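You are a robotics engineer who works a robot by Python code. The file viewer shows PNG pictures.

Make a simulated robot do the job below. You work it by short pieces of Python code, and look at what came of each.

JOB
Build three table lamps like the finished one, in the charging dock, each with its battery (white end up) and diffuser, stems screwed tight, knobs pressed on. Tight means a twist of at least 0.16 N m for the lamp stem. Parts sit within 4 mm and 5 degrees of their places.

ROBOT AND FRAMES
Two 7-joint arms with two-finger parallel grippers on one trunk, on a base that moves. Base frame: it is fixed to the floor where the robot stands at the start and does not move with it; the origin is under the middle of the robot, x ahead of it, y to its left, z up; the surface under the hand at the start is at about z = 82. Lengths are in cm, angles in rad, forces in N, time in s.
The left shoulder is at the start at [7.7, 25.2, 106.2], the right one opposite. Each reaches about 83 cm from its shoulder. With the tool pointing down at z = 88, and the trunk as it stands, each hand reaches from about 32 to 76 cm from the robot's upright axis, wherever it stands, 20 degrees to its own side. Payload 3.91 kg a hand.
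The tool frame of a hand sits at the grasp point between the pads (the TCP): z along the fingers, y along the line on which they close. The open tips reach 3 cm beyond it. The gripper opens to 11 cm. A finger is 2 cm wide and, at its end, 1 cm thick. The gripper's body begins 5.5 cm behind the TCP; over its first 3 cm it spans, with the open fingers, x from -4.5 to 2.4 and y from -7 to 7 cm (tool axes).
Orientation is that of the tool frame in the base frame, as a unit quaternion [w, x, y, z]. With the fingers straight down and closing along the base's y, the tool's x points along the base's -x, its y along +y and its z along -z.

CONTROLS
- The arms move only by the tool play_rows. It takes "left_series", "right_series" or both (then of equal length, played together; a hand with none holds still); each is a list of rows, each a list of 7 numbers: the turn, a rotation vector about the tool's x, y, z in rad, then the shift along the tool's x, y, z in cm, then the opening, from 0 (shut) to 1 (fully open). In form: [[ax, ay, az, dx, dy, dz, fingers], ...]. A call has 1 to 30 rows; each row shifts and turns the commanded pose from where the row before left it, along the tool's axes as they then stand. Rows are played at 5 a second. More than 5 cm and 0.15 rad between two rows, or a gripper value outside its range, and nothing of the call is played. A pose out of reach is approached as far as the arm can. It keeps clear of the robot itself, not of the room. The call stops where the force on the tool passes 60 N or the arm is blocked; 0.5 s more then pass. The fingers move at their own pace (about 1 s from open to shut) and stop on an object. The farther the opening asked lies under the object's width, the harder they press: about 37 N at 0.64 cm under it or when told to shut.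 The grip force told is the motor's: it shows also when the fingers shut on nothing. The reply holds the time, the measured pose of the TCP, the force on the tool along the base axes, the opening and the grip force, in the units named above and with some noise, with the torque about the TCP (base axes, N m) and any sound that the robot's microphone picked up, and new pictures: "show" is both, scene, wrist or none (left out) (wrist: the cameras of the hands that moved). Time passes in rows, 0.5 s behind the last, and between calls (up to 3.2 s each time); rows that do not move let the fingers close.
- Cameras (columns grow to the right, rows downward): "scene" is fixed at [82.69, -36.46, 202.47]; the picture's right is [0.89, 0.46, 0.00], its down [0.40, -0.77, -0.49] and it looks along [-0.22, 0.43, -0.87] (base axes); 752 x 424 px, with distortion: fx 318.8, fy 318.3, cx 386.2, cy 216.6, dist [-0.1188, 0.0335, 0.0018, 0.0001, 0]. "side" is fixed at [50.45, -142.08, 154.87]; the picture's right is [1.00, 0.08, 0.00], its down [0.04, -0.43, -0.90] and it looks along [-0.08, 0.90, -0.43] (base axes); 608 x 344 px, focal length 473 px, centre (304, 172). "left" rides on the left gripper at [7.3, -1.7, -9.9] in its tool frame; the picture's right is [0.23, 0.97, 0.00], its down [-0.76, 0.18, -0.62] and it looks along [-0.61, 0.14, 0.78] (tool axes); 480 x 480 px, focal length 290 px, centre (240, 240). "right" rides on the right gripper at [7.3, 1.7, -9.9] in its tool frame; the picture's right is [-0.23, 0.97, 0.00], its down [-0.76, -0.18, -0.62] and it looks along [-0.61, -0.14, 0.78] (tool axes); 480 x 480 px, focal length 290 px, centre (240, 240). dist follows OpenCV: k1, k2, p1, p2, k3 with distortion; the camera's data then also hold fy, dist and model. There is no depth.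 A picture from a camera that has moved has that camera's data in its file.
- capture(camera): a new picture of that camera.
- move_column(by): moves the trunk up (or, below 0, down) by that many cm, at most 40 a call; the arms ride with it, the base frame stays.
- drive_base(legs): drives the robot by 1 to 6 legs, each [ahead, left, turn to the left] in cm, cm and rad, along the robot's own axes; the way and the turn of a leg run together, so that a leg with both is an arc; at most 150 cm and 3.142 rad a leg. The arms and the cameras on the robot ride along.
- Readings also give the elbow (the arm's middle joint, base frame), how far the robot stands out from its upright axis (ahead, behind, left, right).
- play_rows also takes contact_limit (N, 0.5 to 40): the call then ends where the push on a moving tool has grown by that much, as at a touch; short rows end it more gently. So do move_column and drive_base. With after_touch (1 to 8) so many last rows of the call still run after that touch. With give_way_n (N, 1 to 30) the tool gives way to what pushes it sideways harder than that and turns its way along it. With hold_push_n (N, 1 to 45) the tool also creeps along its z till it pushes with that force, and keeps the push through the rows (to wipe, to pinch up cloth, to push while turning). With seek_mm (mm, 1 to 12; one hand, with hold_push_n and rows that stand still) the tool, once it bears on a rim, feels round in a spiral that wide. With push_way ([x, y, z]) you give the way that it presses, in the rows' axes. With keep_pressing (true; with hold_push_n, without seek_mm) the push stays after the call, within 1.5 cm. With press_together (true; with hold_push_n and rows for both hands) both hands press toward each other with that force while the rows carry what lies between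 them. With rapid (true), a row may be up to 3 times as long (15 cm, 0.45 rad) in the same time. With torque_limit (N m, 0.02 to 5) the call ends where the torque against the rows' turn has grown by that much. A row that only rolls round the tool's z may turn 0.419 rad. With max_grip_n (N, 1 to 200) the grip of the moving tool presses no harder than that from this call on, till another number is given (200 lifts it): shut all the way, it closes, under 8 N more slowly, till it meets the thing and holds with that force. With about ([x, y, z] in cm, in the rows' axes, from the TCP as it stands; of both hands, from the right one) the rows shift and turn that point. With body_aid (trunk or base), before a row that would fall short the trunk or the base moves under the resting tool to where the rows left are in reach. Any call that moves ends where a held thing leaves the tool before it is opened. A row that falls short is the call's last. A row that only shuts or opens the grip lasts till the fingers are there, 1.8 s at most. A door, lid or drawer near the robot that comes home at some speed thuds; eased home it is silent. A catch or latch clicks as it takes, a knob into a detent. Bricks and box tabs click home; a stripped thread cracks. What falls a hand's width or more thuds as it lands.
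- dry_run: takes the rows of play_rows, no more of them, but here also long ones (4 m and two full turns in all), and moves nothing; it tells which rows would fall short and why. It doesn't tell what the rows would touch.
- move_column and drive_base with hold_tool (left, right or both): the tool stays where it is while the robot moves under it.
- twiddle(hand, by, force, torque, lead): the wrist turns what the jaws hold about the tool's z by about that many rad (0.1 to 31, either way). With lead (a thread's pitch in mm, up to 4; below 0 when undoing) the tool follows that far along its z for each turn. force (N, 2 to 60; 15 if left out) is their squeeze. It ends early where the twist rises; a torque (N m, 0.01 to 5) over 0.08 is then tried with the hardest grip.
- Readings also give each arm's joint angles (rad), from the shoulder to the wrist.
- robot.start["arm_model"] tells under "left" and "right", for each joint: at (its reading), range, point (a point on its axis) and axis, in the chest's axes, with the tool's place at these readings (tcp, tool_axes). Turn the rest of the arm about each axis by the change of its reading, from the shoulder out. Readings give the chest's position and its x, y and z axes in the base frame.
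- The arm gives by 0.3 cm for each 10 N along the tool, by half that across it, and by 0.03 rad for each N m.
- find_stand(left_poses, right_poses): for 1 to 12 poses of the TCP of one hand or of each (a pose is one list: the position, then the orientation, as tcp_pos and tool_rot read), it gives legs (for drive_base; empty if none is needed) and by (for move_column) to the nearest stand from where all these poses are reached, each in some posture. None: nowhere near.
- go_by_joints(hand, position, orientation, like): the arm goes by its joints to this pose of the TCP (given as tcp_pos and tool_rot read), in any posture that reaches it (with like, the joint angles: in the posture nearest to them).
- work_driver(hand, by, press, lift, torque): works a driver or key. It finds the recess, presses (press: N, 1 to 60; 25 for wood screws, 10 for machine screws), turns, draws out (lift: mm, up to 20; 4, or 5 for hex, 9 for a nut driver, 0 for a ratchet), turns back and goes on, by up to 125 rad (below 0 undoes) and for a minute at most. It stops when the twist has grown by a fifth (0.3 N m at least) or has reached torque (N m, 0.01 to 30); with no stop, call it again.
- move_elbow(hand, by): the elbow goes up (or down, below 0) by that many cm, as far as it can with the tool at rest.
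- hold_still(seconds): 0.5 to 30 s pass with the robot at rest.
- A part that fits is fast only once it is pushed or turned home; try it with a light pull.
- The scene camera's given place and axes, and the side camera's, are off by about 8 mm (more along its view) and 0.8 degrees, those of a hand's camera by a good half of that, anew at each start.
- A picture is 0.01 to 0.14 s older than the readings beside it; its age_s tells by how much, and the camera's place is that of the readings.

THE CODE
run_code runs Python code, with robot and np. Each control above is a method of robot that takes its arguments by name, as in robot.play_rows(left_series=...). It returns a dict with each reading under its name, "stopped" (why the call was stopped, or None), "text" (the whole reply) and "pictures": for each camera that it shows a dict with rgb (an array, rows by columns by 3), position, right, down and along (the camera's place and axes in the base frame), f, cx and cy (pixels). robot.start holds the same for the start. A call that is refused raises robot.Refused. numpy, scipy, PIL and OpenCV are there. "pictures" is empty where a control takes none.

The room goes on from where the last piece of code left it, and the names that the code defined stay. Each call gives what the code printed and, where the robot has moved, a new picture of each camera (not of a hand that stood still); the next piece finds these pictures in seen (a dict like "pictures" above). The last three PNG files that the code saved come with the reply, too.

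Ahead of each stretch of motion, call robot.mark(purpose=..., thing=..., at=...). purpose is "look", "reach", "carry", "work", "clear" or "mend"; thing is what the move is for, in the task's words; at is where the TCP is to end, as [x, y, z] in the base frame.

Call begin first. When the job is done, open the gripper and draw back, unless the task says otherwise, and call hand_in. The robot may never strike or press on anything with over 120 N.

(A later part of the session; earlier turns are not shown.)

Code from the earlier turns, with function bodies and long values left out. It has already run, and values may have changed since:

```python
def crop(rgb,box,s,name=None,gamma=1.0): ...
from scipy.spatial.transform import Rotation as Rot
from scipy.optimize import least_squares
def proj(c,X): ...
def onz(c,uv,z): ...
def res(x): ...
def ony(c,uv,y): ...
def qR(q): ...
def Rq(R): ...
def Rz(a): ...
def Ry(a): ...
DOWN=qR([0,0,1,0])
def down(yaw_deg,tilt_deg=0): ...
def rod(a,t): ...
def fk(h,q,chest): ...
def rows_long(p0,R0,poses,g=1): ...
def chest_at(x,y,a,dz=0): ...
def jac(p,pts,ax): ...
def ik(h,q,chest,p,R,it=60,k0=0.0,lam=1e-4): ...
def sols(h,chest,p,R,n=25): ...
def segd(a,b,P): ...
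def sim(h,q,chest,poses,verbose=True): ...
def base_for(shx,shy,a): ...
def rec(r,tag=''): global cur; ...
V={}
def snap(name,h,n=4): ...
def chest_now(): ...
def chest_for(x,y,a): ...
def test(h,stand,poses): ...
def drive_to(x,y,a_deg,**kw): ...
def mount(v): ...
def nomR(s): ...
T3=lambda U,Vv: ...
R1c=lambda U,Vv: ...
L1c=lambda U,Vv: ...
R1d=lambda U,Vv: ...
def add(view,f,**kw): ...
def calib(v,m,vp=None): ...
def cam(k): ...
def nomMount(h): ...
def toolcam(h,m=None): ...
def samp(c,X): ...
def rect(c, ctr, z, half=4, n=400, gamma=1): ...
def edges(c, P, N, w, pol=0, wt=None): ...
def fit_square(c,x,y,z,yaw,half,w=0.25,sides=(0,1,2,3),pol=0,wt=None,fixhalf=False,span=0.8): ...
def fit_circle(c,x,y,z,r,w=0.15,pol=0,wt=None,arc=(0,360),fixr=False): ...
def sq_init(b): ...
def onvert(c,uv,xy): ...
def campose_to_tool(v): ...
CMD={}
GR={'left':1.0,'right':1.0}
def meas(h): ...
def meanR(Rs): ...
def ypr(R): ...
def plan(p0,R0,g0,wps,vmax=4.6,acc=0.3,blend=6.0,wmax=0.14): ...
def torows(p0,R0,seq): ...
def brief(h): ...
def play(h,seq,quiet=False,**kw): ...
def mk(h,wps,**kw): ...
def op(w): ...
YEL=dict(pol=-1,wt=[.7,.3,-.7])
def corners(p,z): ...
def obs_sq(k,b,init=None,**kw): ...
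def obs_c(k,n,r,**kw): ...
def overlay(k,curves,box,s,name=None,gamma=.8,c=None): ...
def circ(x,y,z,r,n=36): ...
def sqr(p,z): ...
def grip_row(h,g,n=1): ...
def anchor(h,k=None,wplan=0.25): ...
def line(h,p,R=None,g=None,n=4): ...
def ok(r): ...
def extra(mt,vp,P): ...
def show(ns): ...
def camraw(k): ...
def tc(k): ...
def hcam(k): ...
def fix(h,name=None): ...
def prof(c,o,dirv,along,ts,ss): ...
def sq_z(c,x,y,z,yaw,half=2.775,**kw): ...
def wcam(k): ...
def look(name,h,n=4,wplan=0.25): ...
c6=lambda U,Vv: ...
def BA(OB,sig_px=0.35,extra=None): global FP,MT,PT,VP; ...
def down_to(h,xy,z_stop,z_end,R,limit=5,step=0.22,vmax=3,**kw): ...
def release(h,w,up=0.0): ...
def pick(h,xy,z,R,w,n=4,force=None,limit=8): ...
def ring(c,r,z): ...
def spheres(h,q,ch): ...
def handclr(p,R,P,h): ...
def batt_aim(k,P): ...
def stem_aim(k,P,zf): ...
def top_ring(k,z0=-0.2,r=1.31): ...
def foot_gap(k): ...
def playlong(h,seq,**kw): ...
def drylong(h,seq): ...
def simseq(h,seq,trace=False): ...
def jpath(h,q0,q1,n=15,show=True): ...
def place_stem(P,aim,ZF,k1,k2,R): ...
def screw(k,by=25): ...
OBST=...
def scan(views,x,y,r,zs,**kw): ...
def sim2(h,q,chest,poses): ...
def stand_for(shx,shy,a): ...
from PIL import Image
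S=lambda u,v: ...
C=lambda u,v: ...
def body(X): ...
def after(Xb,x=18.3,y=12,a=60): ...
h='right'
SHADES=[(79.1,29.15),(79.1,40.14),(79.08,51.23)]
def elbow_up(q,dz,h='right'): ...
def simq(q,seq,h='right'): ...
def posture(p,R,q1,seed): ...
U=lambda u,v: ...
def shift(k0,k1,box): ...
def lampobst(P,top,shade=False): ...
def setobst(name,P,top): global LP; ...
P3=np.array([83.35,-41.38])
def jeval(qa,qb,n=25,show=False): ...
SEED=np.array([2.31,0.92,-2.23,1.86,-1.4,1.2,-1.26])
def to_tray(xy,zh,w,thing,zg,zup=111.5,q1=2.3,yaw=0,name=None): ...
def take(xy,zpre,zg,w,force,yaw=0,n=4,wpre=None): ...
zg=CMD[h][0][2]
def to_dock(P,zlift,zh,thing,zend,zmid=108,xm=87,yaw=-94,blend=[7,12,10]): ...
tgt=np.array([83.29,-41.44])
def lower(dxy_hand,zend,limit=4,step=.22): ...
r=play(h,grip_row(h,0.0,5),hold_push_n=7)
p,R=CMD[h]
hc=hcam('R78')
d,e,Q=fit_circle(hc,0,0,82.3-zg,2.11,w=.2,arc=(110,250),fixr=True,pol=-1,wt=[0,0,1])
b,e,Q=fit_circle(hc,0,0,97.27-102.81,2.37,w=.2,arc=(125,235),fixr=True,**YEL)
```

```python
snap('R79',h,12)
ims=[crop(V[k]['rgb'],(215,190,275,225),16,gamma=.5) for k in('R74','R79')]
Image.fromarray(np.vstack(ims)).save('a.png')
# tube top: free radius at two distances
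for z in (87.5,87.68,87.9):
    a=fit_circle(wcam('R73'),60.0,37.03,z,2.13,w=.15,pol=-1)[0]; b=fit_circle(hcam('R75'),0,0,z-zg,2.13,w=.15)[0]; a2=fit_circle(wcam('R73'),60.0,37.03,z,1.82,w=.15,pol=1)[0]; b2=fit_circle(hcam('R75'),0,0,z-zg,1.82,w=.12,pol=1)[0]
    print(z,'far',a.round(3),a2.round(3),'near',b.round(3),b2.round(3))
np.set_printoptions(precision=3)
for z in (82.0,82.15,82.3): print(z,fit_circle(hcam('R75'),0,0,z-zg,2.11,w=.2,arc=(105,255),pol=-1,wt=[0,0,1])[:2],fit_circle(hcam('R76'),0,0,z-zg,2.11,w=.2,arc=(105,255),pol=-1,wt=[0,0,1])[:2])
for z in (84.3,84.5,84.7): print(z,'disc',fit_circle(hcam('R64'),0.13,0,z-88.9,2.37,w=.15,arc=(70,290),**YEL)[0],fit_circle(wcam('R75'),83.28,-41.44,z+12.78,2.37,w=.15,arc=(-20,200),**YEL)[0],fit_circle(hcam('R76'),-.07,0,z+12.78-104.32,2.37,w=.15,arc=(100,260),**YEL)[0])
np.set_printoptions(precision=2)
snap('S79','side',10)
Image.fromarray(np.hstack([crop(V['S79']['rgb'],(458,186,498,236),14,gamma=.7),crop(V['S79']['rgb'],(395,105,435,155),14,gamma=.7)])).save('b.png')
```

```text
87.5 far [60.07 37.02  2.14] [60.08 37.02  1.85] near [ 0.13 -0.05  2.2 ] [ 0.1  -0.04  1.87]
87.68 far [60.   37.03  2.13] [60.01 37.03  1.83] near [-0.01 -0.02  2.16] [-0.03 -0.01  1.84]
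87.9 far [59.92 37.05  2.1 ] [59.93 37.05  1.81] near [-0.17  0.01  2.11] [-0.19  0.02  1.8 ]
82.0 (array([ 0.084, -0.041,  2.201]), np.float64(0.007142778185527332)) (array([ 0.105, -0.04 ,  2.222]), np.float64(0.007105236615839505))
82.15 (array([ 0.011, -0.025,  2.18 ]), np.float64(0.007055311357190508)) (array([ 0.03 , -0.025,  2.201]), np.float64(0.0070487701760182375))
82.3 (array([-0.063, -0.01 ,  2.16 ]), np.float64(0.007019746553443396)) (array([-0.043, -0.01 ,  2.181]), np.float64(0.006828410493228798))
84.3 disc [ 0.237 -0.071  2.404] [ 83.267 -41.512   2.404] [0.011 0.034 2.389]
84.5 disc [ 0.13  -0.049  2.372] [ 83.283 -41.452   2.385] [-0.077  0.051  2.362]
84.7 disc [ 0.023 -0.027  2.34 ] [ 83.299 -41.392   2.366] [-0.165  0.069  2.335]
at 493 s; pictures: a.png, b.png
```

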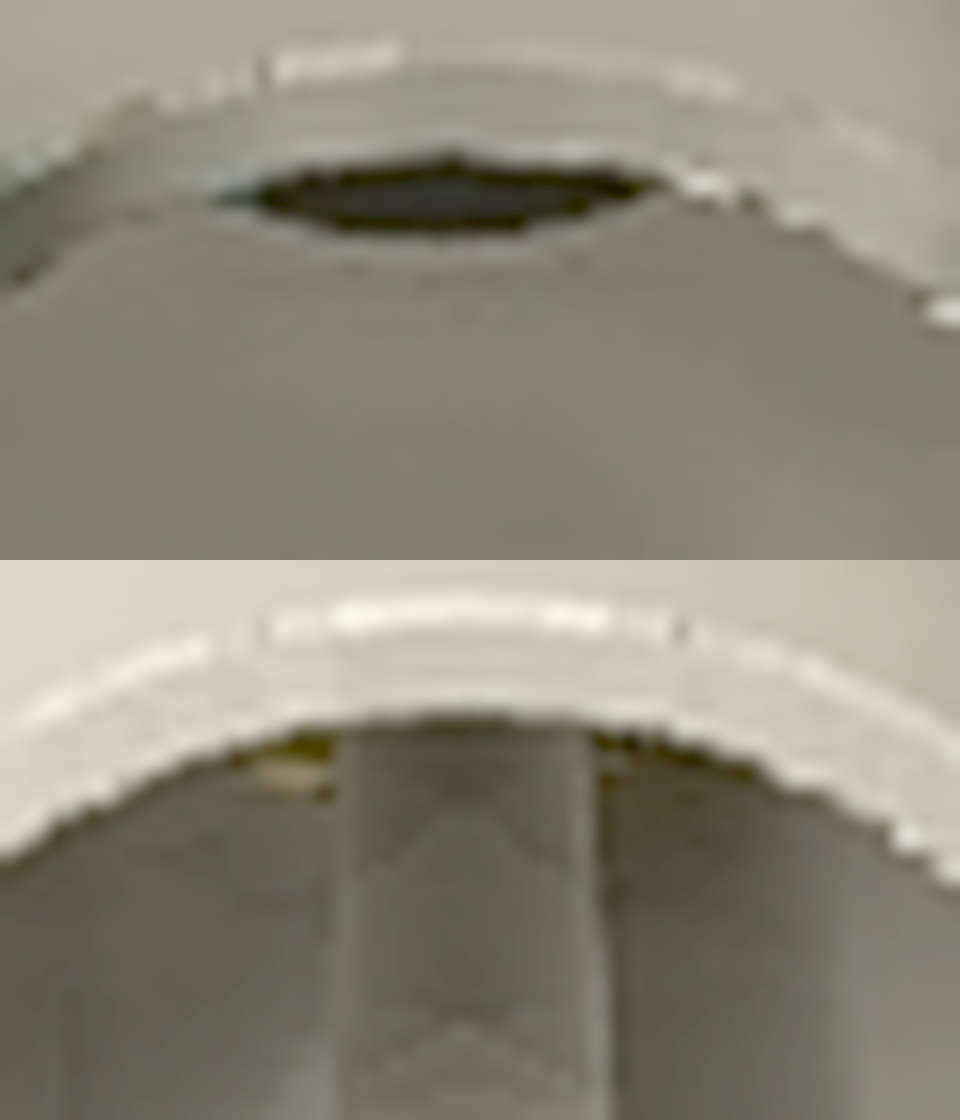

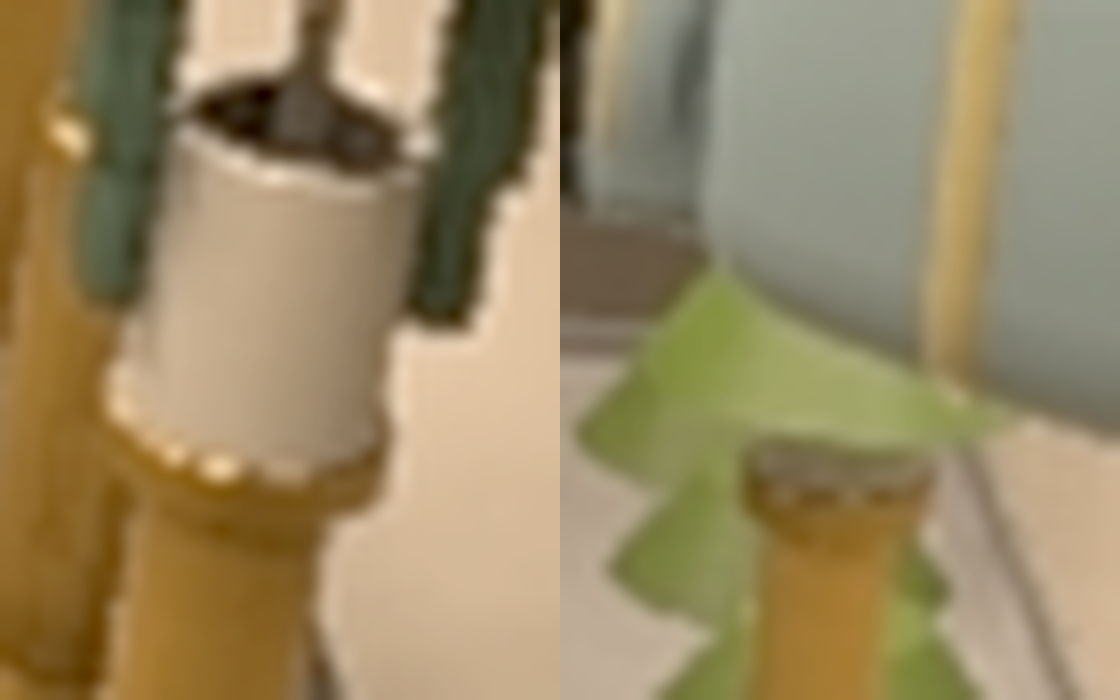

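```python
p,R=CMD[h]; CMD[h]=(p-[0,0,.3],R)
robot.mark(purpose='clear',thing='diffuser',at=[float(p[0]),float(p[1]),109.8])
r=play(h,[(p,R,op(5.6))],quiet=True); fix(h); brief(h)
p,R=CMD[h]
r=play(h,mk(h,[([83.28,-41.42,109.8],down(-94),None)],vmax=3.5))
c=look('R80',h,5); p,R=CMD[h]; print(p,ypr(R))
t,e,Q=fit_circle(c,83.28,-41.42,105.33,.25,w=.12,pol=-1); print('tip',t,e)
d,e,Q=fit_circle(c,83.28,-41.42,102.93,2.13,w=.2,pol=-1); print('dif top',d,e)
b,e,Q=fit_circle(c,83.28,-41.42,97.3,2.38,w=.2,arc=(10,170),fixr=True,**YEL); print('disc',b,e)
overlay('R80',[circ(*t[:2],105.33,t[2],12),circ(*d[:2],102.93,d[2]),circ(*b[:2],97.3,2.38)],np.array([190,90,300,210]),9,'a.png',c=c);
```

```text
t=493.4 tcp [ 83.41 -41.62 102.87] ypr [-94.13  -0.09  -0.24] F [-0.4, 0.2, 0.4] T [0.0, 0.01, 0.01] w 5.6 grip 0.0 elb [55.95, -27.42, 121.9] q [ 1.85  2.28 -1.57  0.85 -1.54  1.57 -1.88] chest [19.2, 14.07, 121.95]
  >> right joints allow a turn about the tool's z of: [4.887, -1.047]
t=494.8 tcp [ 83.37 -41.54 109.82] ypr [-94.13  -0.09  -0.24] F [-0.2, 0.6, -0.5] T [-0.02, -0.01, 0.03] w 5.6 grip 0.1 elb [56.54, -26.97, 125.74] q [ 1.68  2.27 -1.41  0.81 -1.49  1.67 -1.89] chest [19.21, 14.06, 121.95]
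  >> right joints allow a turn about the tool's z of: [4.887, -1.047]
  rows 5 err [ 0.09 -0.12  0.02] [-0.24  0.09 -0.13]
[ 83.36 -41.49 109.79] [-94.12  -0.04  -0.14]
tip [ 83.27 -41.47   0.26] 0.009715146461655721
dif top [ 83.2  -41.59   2.16] 0.008860729298917569
disc [ 83.25 -41.52   2.38] 0.0086236008698366
at 495 s; pictures: scene, right, side, a.png
```

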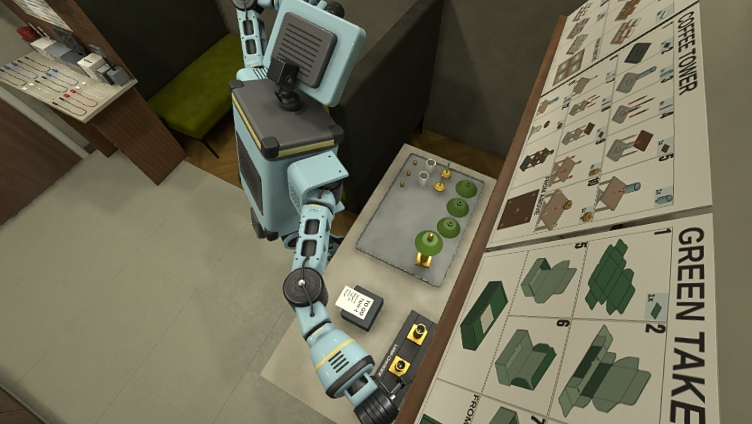

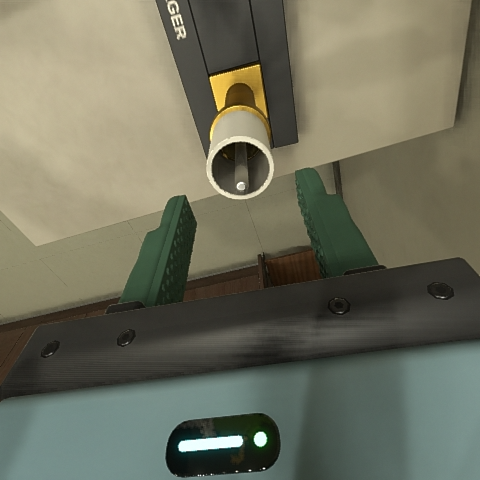

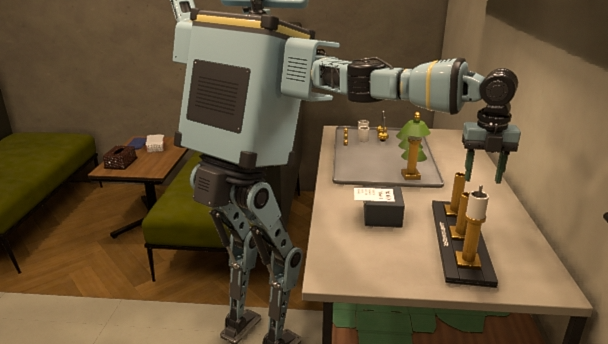

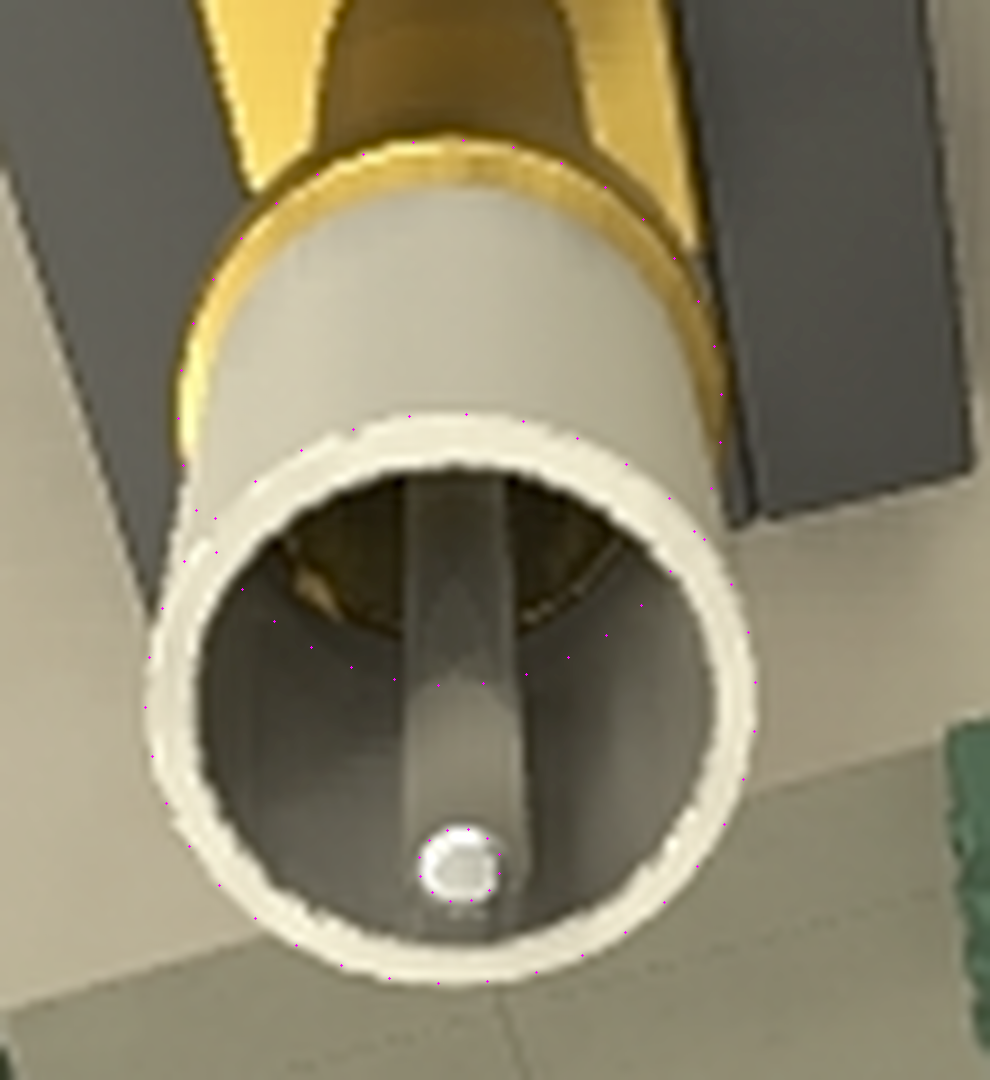

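```python
def to_tray(xy,zh,w,thing,zg,zup=None,q1=2.3,yaw=0,name=None,ztr=110,via=(86.5,19,109)):
    p,R=CMD[h]
    wp=[([p[0],p[1],zup],R,None)] if zup else []
    if p[1]<-22: wp+=[([86,-12,ztr],None,None)]
    wp+=[(list(via),down(-45),op(w))]
    s=mk(h,wp,blend=([3] if zup else [])+[10,12]); g=simseq(h,s)
    if g<1.5: print('NOT PLAYED'); return False
    robot.mark(purpose='reach',thing=thing,at=[float(xy[0]),float(xy[1]),float(zg)])
    r=playlong(h,s)
    if not ok(r): return False
    if name: look(name,h,3)
    ph=np.array([*xy,zh],float); qb,e=posture(ph,down(yaw),q1,SEED)
    dev,cl=jeval(np.array(cur['right_joint angles']),qb)
    if dev>12 or cl<2.5 or e>.002: print('JOINT MOVE NOT PLAYED',e); return False
    r=rec(robot.go_by_joints(hand=h,position=list(map(float,ph)),orientation=[float(v) for v in Rq(down(yaw))],like=[float(v) for v in qb]),'joints'); brief(h)
    print('left',cur['left_tcp_pos'],cur['left_wrist_force'])
    return ok(r)
setobst('L3',P3,1); TIP={3:np.array([83.27,-41.47])}
# check the shade postures first
qv=np.array([1.58,1.46,-1.04,1.64,-1.59,1.81,-1.13])
for sh in SHADES:
  for q1 in (2.3,2.5):
    qb,e=posture(np.array([*sh,95.]),down(0),q1,SEED); print(sh,q1,qb,round(e,4)); jeval(qv,qb)
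    print('   ',simq(qb,[(np.array([*sh,z]),down(0),0) for z in np.linspace(95,88.9,5)])[1])
```

```text
(79.1, 29.15) 2.3 [ 2.29  1.17 -2.33  1.73 -1.47  1.18 -1.61] 0.0003
dev 2.0 low 95.1 arm 8.1 hand 6.5 fingers 6.5 xmax 93
    q [ 2.15  1.11 -2.36  1.67 -1.49  1.02 -1.6 ] elb [ 75.   3. 124.] gap 4.9 err 0.000 dq 0.04 sv 0.39 top 0
(79.1, 29.15) 2.5 [ 2.46  1.08 -2.59  1.73 -1.36  1.06 -1.63] 0.0006
dev 3.0 low 95.1 arm 9.1 hand 6.5 fingers 6.7 xmax 93
    q [ 2.26  1.04 -2.54  1.67 -1.41  0.93 -1.62] elb [ 75.   4. 126.] gap 6.0 err 0.000 dq 0.04 sv 0.36 top 0
(79.1, 40.14) 2.3 [ 2.29  0.72 -2.55  1.39 -1.06  0.99 -1.73] 0.001
dev 3.7 low 94.7 arm 8.8 hand 9.7 fingers 7.0 xmax 93
    q [ 2.15  0.68 -2.54  1.32 -1.07  0.89 -1.74] elb [ 72.  16. 126.] gap 10.2 err 0.001 dq 0.04 sv 0.35 top 0
(79.1, 40.14) 2.5 [ 2.29  0.72 -2.54  1.39 -1.06  0.99 -1.73] 0.0
dev 3.7 low 94.7 arm 8.8 hand 9.7 fingers 7.0 xmax 93
    q [ 2.15  0.68 -2.54  1.32 -1.07  0.89 -1.74] elb [ 72.  16. 126.] gap 10.2 err 0.001 dq 0.04 sv 0.35 top 0
(79.08, 51.23) 2.3 [ 2.08  0.36 -2.54  0.8  -0.74  1.13 -1.95] 0.0
dev 8.1 low 91.9 arm 5.3 hand 8.7 fingers 6.7 xmax 93
    q [ 1.93  0.33 -2.53  0.69 -0.73  1.08 -1.99] elb [ 66.  26. 121.] gap 9.5 err 0.000 dq 0.04 sv 0.21 top 0
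(79.08, 51.23) 2.5 [ 2.08  0.36 -2.54  0.8  -0.74  1.13 -1.95] 0.0
dev 8.1 low 91.9 arm 5.3 hand 8.7 fingers 6.7 xmax 93
    q [ 1.93  0.33 -2.53  0.69 -0.73  1.08 -1.99] elb [ 66.  26. 121.] gap 9.5 err 0.000 dq 0.04 sv 0.21 top 0
at 495 s; pictures: none, as the robot has not moved
```

```python
if to_tray(SHADES[0],95.0,3.6,'lamp shade',88.9,q1=2.45):
    c=look('R81',h,5); p,R=CMD[h]; print(p,ypr(R))
    sh=SHADES[0]
    for n,z,r,w in [('rim',82.3,5.0,.25),('flat',85.5,2.6,.25),('hub',86.5,1.05,.2),('hole',86.5,.45,.15)]:
        print(n,fit_circle(c,*sh,z,r,w=w,arc=(100,260) if n in('rim','flat') else (0,360))[:2])
    overlay('R81',[circ(*sh,82.3,5),circ(*sh,85.5,2.6),circ(*sh,86.5,1.05),circ(*sh,86.5,.45,12)],np.array([160,70,330,220]),7,'a.png',c=c,gamma=.7)
```

```text
sim: rows 16 q [ 1.63  1.47 -1.1   1.66 -1.58  1.8  -1.13] elb [ 73.5  -8.1 121.2] arm gap 12.3 hand gap {'lamp': 9.1, 'dock': 18.9, 'tray': 33.0, 'L3': 10.0} err 0.001 | every row is in reach
t=498.6 tcp [ 86.16  19.18 109.34] ypr [-44.92  -0.02   0.26] F [-0.5, 0.0, -0.5] T [-0.02, 0.02, 0.02] w 3.73 grip 0.0 elb [73.24, -7.85, 120.84] q [ 1.59  1.46 -1.04  1.66 -1.58  1.81 -1.12] chest [19.21, 13.98, 121.74]
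  >> right joints allow a turn about the tool's z of: [4.014, -1.745]
  rows 16 err [-0.34  0.18  0.34] [0.26 0.02 0.08]
dev 3.0 low 94.8 arm 8.8 hand 6.3 fingers 6.4 xmax 92
t=501.8 tcp [79.06 29.17 95.  ] ypr [-0.23  0.23  0.11] F [0.7, -0.6, -0.2] T [-0.02, 0.0, 0.0] w 3.64 grip 0.1 elb [74.72, 1.44, 127.01] q [ 2.41  1.12 -2.48  1.74 -1.41  1.11 -1.61] chest [19.21, 14.1, 121.75]
left [14.37, 55.32, 123.16] [-0.3, 0.3, -0.5]
[79.07 29.21 95.  ] [-0.24  0.11  0.08]
rim (array([78.93, 29.19,  4.97]), np.float64(0.0050079794125403865))
flat (array([78.93, 29.19,  2.59]), np.float64(0.007943644402583772))
hub (array([78.97, 29.18,  1.06]), np.float64(0.023638368535657484))
hole (array([79.  , 29.16,  0.48]), np.float64(0.015557176827611374))
at 502 s; pictures: scene, right, side, a.png
```

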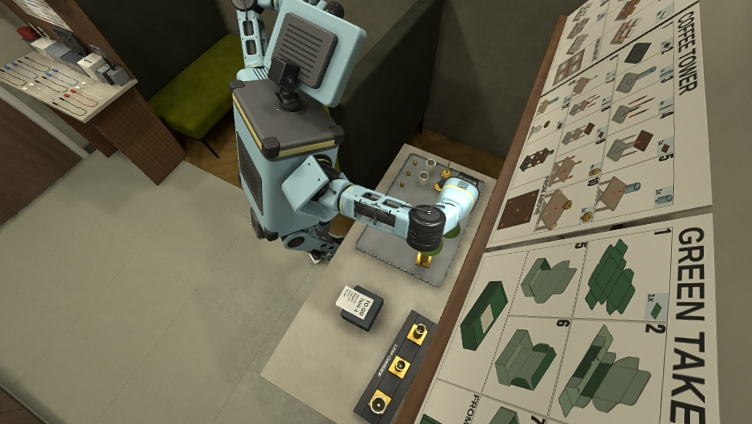

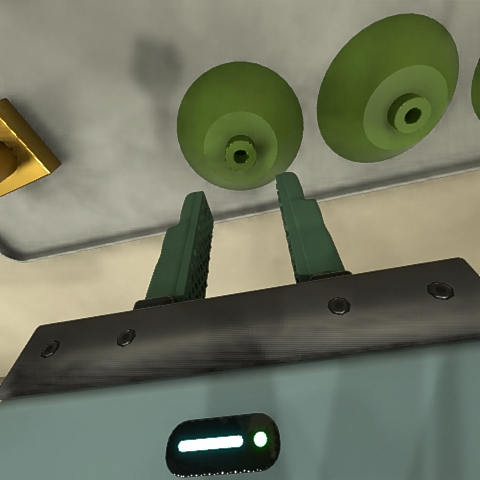

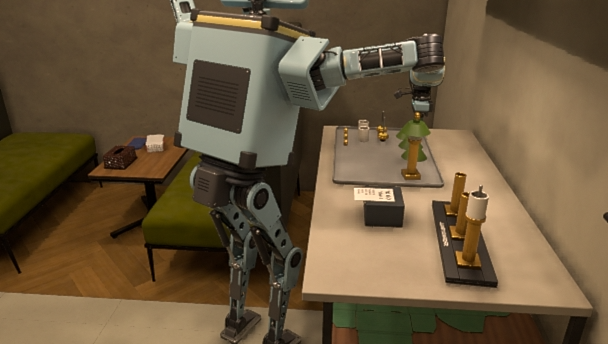

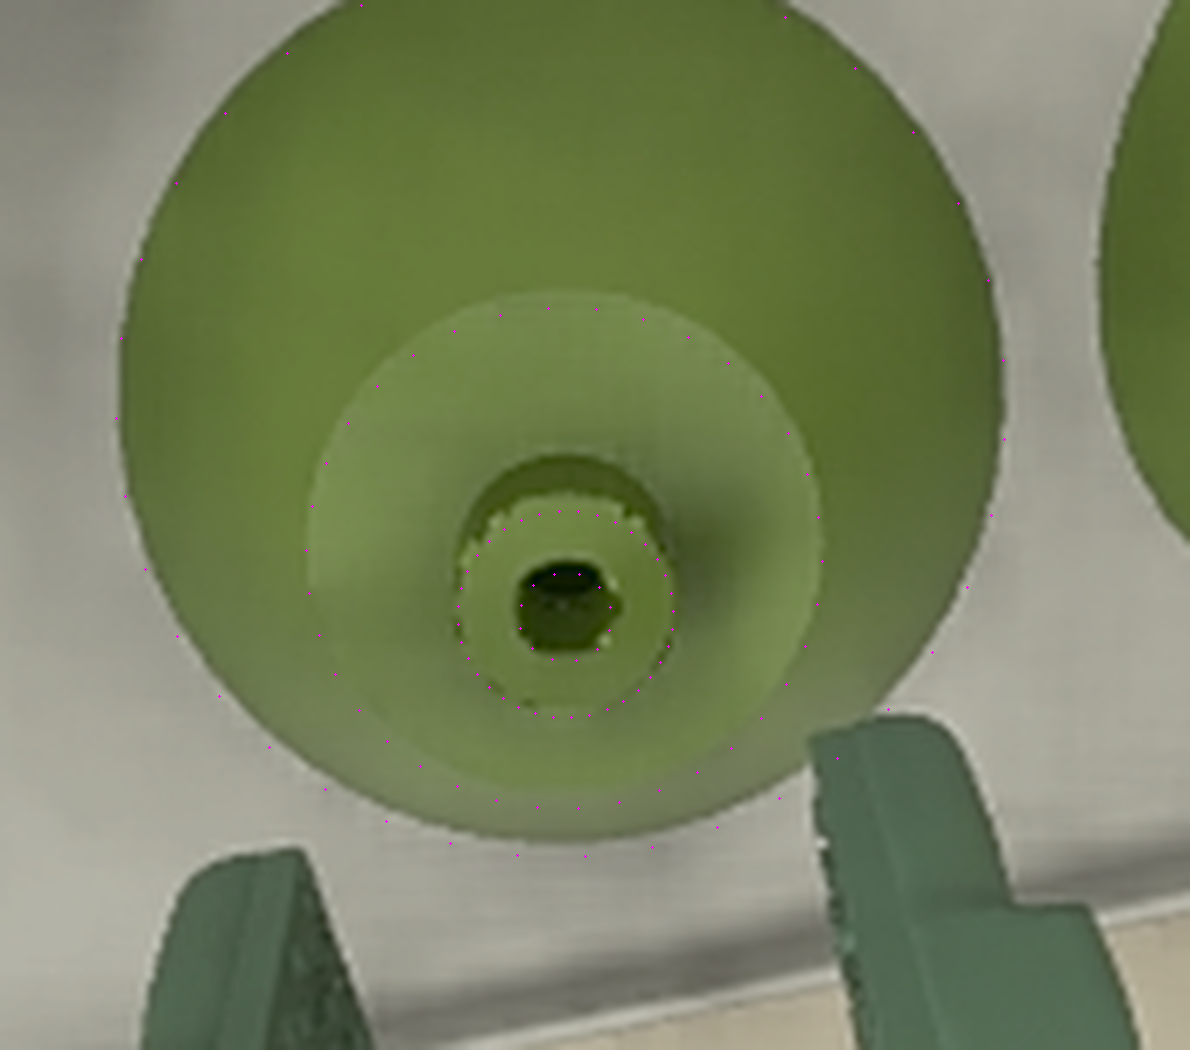

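```python
xy=(78.97,29.18)
s=mk(h,[([*xy,90.3],down(0),op(3.2))],vmax=3); g=simseq(h,s+[(np.array([*xy,88.8]),down(0),.3)])
if g>1.5:
    play(h,s,quiet=True); fix(h); print(CMD[h][0])
    r=play(h,line(h,[*xy,88.85],down(0),None,5),contact_limit=3)
    print(r['stopped'])
    r=play(h,grip_row(h,0.0),max_grip_n=25)
    c=look('R82',h,4); zg=CMD[h][0][2]; hc=hcam('R82'); print(CMD[h][0])
    for n,z,r_,w in [('rim',82.3,5.0,.25),('flat',85.5,2.6,.25),('hub',86.5,1.05,.2),('hole',86.5,.48,.15)]:
        print(n,fit_circle(hc,0,0,z-zg,r_,w=w,arc=(110,250) if n!='hole' else (0,360))[:2])
    crop(V['R82']['rgb'],(150,80,330,260),6,'a.png',gamma=.6)
```

```text
sim: rows 5 q [ 2.25  1.06 -2.5   1.68 -1.44  0.96 -1.61] elb [ 75.1   4.  125.2] arm gap 5.6 hand gap {'lamp': 6.3, 'dock': 37.2, 'tray': 12.1, 'L3': 61.2} err 0.001 | every row is in reach
[78.98 29.15 90.3 ]
t=504.6 tcp [78.96 28.97 88.83] ypr [ 0.11  0.   -0.11] F [0.3, 0.5, 0.1] T [0.01, 0.01, 0.0] w 3.25 grip 0.1 elb [75.08, 1.72, 121.61] q [ 1.99  1.16 -2.13  1.67 -1.57  1.11 -1.6 ] chest [19.17, 13.99, 122.01]
  >> right joints allow a turn about the tool's z of: [4.538, -1.396]
  rows 5 err [-0.01 -0.21 -0.02] [-0.11  0.    0.11]
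None
t=505.4 tcp [78.95 29.01 88.82] ypr [ 0.11  0.   -0.11] F [-0.7, 1.2, -0.4] T [-0.01, 0.04, 0.02] w 2.1 grip 21.6 elb [75.08, 1.72, 121.61] q [ 1.98  1.16 -2.13  1.67 -1.57  1.11 -1.6 ] chest [19.17, 14.01, 122.01]
  >> right joints allow a turn about the tool's z of: [4.538, -1.396]
  rows 1 err [-0.02 -0.17 -0.03] [-0.11  0.    0.11]
[78.97 29.13 88.81]
rim (array([-0.04, -0.  ,  4.98]), np.float64(0.003949318089254028))
flat (array([-0.04,  0.  ,  2.59]), np.float64(0.007651939194615487))
hub (array([ 0.11, -0.02,  1.16]), np.float64(0.013266095668913347))
hole (array([0.05, 0.  , 0.49]), np.float64(0.013141228147048545))
at 505 s; pictures: scene, right, side, a.png
```

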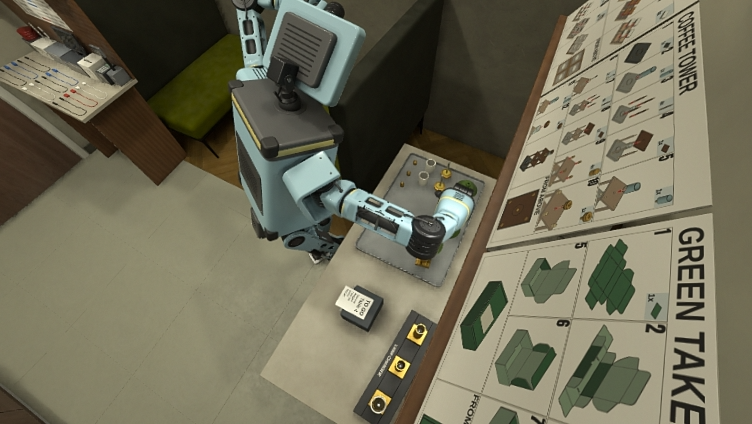

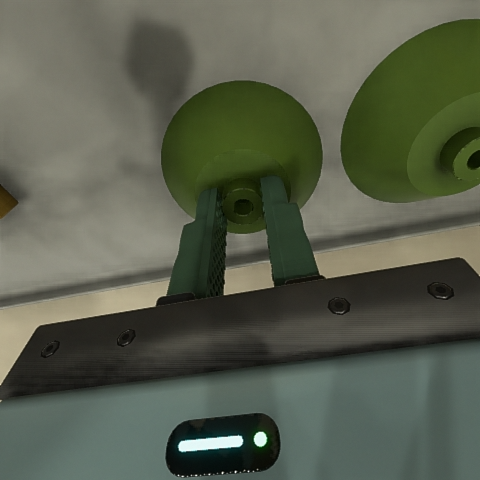

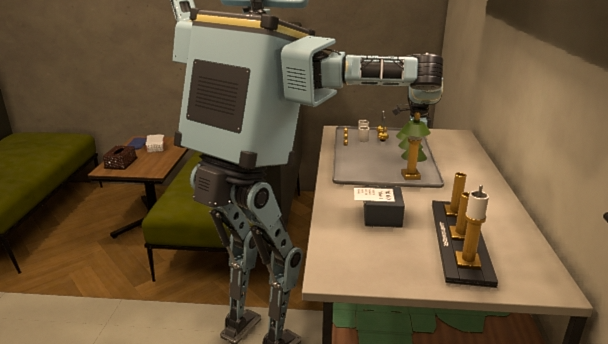

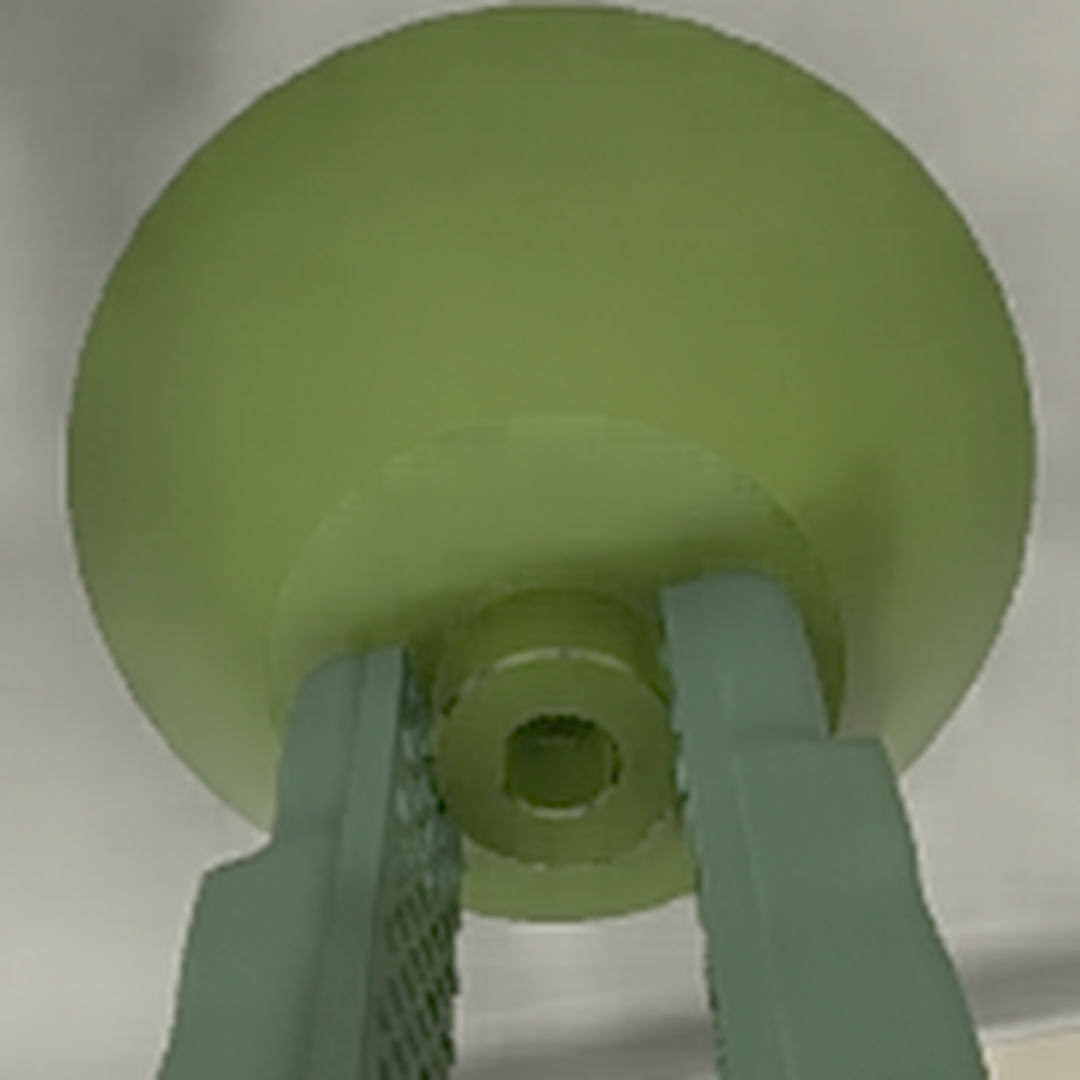

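```python
def heldclr(seq,rings,skip=()):
    H=np.vstack([ring((0,0),r_,dz) for r_,dz in rings]); out={}
    for n,P in OBST.items():
        if n in skip: continue
        m=99
        for (p0,_,_),(p1,_,_) in zip(seq[:-1],seq[1:]):
            for t in (0,.33,.66,1): m=min(m,np.linalg.norm((H+p0+(p1-p0)*t)[:,None]-P[None],axis=2).min())
        out[n]=round(float(m),1)
    return out
SHR=[(5,-6.5),(3.8,-4.9),(2.6,-3.3)]
def to_dock(P,zlift,zh,thing,zend,zmid=108,xm=87,yaw=-94,blend=[7,12,10],rings=None,ym=18,ztr=None,zlow=None):
    p=CMD[h][0]
    wp=[([p[0],p[1],zlift],None,None),([xm,ym,zmid],None,None)]
    if P[1]<-22: wp+=[([xm-1,-12,ztr or zh],None,None)]
    elif zh>110: wp+=[([xm-1,-2,zh],None,None)]
    wp+=[([P[0],P[1],zh],down(yaw),None)]
    s=mk(h,wp,blend=blend); g=simseq(h,s)
    if rings:
        hcx=heldclr(s,rings); print('held',hcx); g=min(g,min(hcx.values())+.4)
    if g<1.5: print('NOT PLAYED'); return False
    robot.mark(purpose='carry',thing=thing,at=[float(P[0]),float(P[1]),float(zend)])
    r=playlong(h,s); print('left',cur['left_tcp_pos'],cur['left_wrist_force']); return ok(r)
if to_dock(TIP[3],101,113.3,'lamp shade',106.5,zmid=109,xm=89.5,ym=20,rings=SHR):
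    c=look('R83',h,4); p,R=CMD[h]; print(p,ypr(R)); hc=hcam('R83')
    for n,z,r_,w in [('rim',82.3,5.0,.25),('flat',85.5,2.6,.25),('hole',86.5,.48,.15)]:
        print(n,fit_circle(hc,0,0,z-zg,r_,w=w,arc=(110,250) if n!='hole' else (0,360))[:2])
```

```text
sim: rows 22 q [ 1.81  2.2  -1.11  0.76 -1.86  1.88 -1.94] elb [ 57.8 -26.3 123.8] arm gap 4.3 hand gap {'lamp': 6.3, 'dock': 21.8, 'tray': 12.5, 'L3': 13.5} err 0.001 | every row is in reach
held {'lamp': 5.1, 'dock': 9.9, 'tray': 14.5, 'L3': 1.5}
t=510.2 tcp [ 83.33 -41.54 113.17] ypr [-93.65  -0.01  -0.16] F [0.5, -0.3, -0.7] T [0.0, 0.02, -0.01] w 2.1 grip 20.8 elb [57.02, -26.06, 127.93] q [ 1.56  2.26 -1.35  0.75 -1.42  1.7  -1.93] chest [19.16, 13.91, 121.96]
  >> right joints allow a turn about the tool's z of: [4.887, -1.047]
  rows 22 err [ 0.06 -0.07 -0.13] [-0.16  0.01  0.35]
left [14.39, 55.35, 123.12] [0.0, 0.0, 0.1]
[ 83.32 -41.5  113.2 ] [-93.78  -0.04  -0.07]
rim (array([-0.07,  0.  ,  4.97]), np.float64(0.007156548421938247))
flat (array([-0.05,  0.  ,  2.59]), np.float64(0.007025569456256875))
hole (array([ 0.04, -0.04,  0.5 ]), np.float64(0.01481493499822828))
at 510 s; pictures: scene, right, side
```

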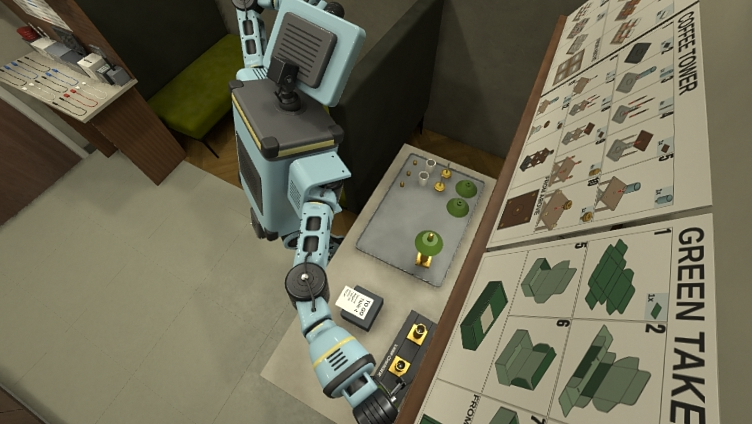

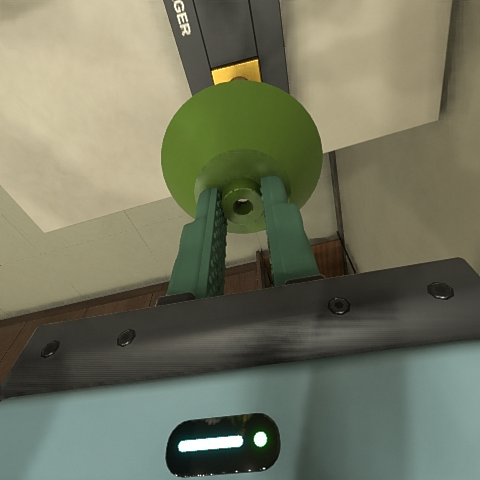

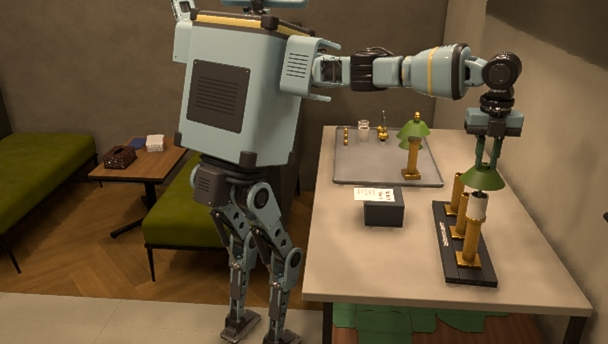

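```python
tgt=TIP[3]-np.array([0,.04])
play(h,mk(h,[([*tgt,109.8],down(-94.1),None)],vmax=2.5),quiet=True)
c=look('R84',h,5); p,R=CMD[h]; print(p,ypr(R),cur['right_wrist_force'])
def regpose(k0,k1,feats):
    """hand motion between two pictures from patch shifts; feats: (box,z)"""
    c0=wcam(k0); X=[];U=[]
    for b,z in feats:
        try: s_,cc_=shift(k0,k1,b)
        except Exception: continue
        if cc_<.97: continue
        uv=np.array([(b[0]+b[2])/2,(b[1]+b[3])/2]); X.append(onz(c0,uv,z)); U.append(uv+s_)
    X=np.array(X);U=np.array(U); p1,R1=V[k1]['cmd']; ct=tc(k1)
    def cm(x):
        Rr=Rot.from_rotvec(x[3:]).as_matrix()@R1; d=dict(ct); d['position']=p1+x[:3]+Rr@ct['position']
        for a in('right','down','along'): d[a]=Rr@ct[a]
        return d
    f=lambda x:np.r_[((proj(cm(x),X)-U)/.15).ravel(),x[:3]/.1,x[3:]/.003]
    s=least_squares(f,np.zeros(6),loss='soft_l1'); print('n',len(X),'dp',s.x[:3].round(3),'dr',np.degrees(s.x[3:]).round(2),'res',(s.fun[:-6]*.15).round(2))
    return p1+s.x[:3],Rot.from_rotvec(s.x[3:]).as_matrix()@R1
Image.fromarray(np.hstack([crop(V[k]['rgb'],(0,0,480,290),1.5,gamma=.8) for k in('R80','R84')])).save('a.png')
```

```text
[ 83.39 -41.59 109.81] [-94.16  -0.01  -0.08] [0.0, -0.5, -0.3]
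at 511 s; pictures: scene, right, side, a.png
```

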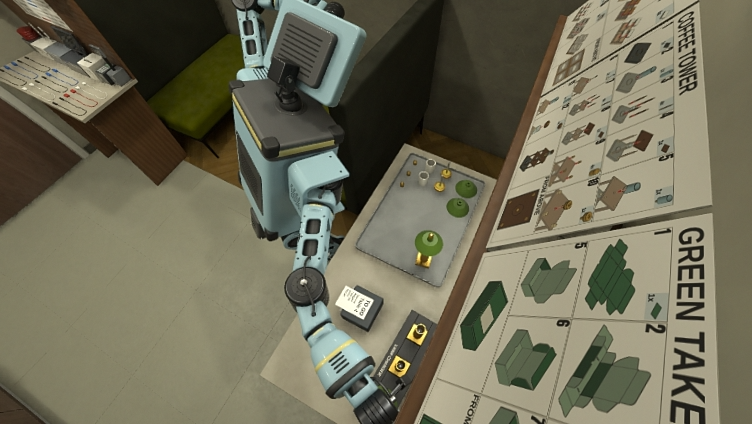

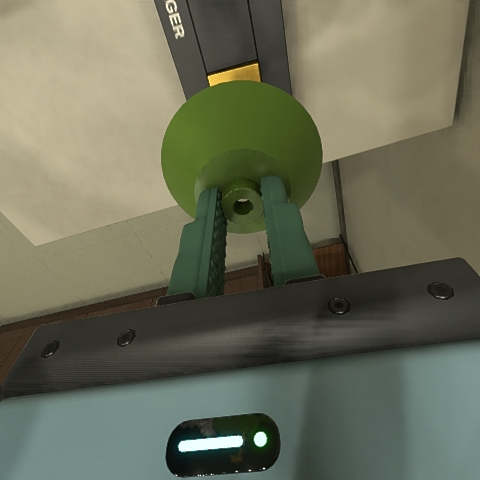

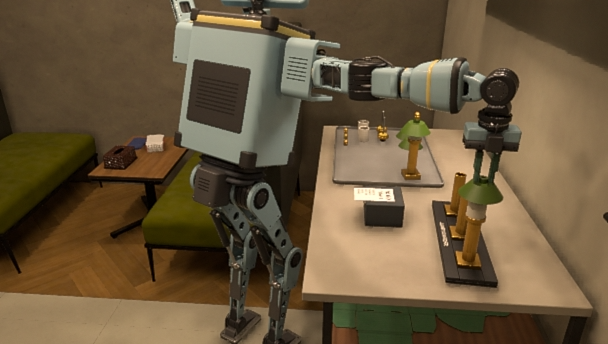

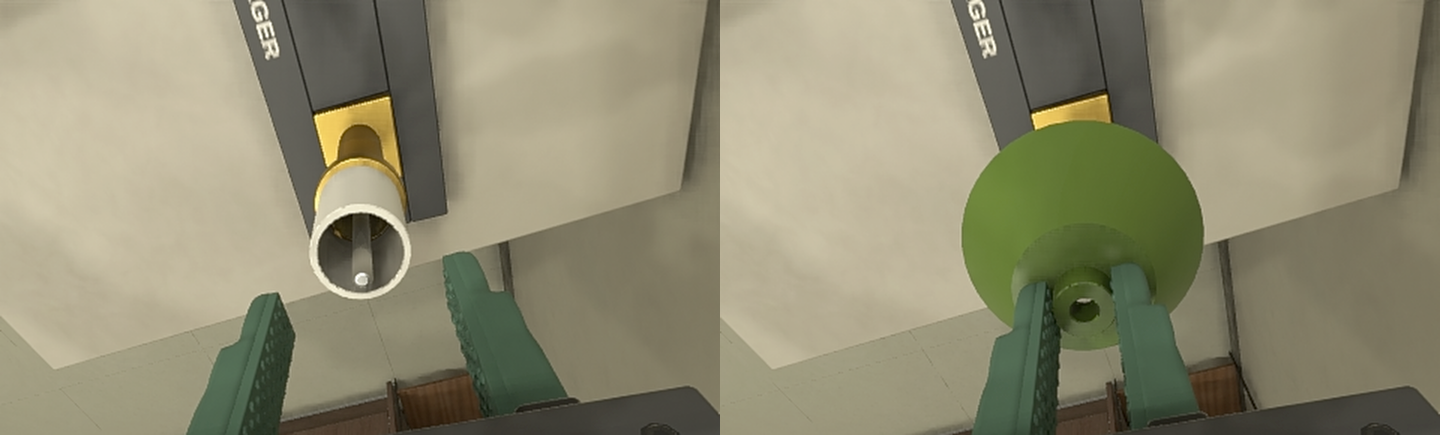

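```python
F3=[((160,2,192,44),83.8),((200,64,220,81),84.8),((248,54,268,76),84.8),((440,112,468,140),82),((22,230,52,256),82),((120,262,160,285),0),((328,160,350,185),60),((335,225,360,255),0)]
pp,RR=regpose('R80','R84',F3); print(pp,ypr(RR),'anchor',CMD[h][0])
# rod tip by triangulation of the pictures at three heights
for k,z0 in (('R76',0),('R79',0),('R80',0)):
    if k=='R79': V[k]['cmd']=V['R78']['cmd']
    c=wcam(k)
    for z in (105.2,105.4): print(k,z,fit_circle(c,83.27,-41.42,z,.25,w=.15,pol=0,fixr=True)[0])
hc=hcam('R84'); print(fit_circle(hc,0,0,85.5-zg,2.59,w=.2,arc=(110,250))[:2])
```

```text
n 6 dp [0.05 0.01 0.01] dr [-0.19 -0.06 -0.08] res [-0.1  -0.02  0.04 -0.02  0.03 -0.07  0.02  0.07  0.12  0.02 -0.19  0.07]
[ 83.44 -41.58 109.82] [-94.24   0.05  -0.27] anchor [ 83.39 -41.59 109.81]
R76 105.2 [ 83.23 -41.53   0.25]
R76 105.4 [ 83.27 -41.36   0.25]
R79 105.2 [ 83.28 -41.54   0.25]
R79 105.4 [ 83.32 -41.35   0.25]
R80 105.2 [ 83.24 -41.54   0.25]
R80 105.4 [ 83.28 -41.44   0.25]
(array([-0.04,  0.  ,  2.6 ]), np.float64(0.008205672623815108))
at 511 s; pictures: none, as the robot has not moved
```

```python
TIP[3]=np.array([83.245,-41.53])
hole=(pp+CMD[h][0])/2*0+pp*.75+CMD[h][0]*.25+RR@DOWN.T@np.array([-.04,0,-3.6]); d=TIP[3]-hole[:2]; print('hole',hole,'corr',d)
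def lower_w(dw,zend,limit=4,step=.22,first=.08):
    p,R=CMD[h]; g=GR[h]; zs=np.r_[p[2]-first,np.arange(p[2]-first-step,zend-1e-6,-step)]
    return play(h,[(np.array([p[0]+dw[0],p[1]+dw[1],z]),R,g) for z in zs],contact_limit=limit)
r=lower_w(d,106.0,limit=3.5)
c=look('R85',h,3); p,R=CMD[h]; print(p); hc=hcam('R85')
for n,z,r_,w in [('rim',82.3,5.0,.25),('flat',85.5,2.6,.25)]: print(n,fit_circle(hc,0,0,z-zg,r_,w=w,arc=(110,250))[:2])
crop(V['R85']['rgb'],(150,80,330,260),6,'a.png',gamma=.6);
```

```text
hole [ 83.43 -41.56 106.22] corr [-0.19  0.03]
t=515.4 tcp [ 83.2  -41.34 106.78] ypr [-94.05   0.08  -0.08] F [0.0, -0.3, 0.7] T [0.02, 0.02, -0.01] w 2.1 grip 21.0 elb [56.15, -27.12, 124.44] q [ 1.73  2.28 -1.5   0.84 -1.47  1.6  -1.88] chest [19.09, 14.11, 121.77]
  >> right joints allow a turn about the tool's z of: [4.887, -1.047] | stopped in row 17 (right hand): the force on the tool changed by as much as was asked; the commanded pose now lies on the row's line, as far along as the tool got
  rows 17 err [-0.    0.22  0.57] [-0.01 -0.09  0.11]
[ 83.26 -41.35 106.75]
rim (array([-0.07, -0.  ,  4.97]), np.float64(0.005400969585030335))
flat (array([-0.05, -0.  ,  2.58]), np.float64(0.007347198786727738))
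at 515 s; pictures: scene, right, side, a.png
```

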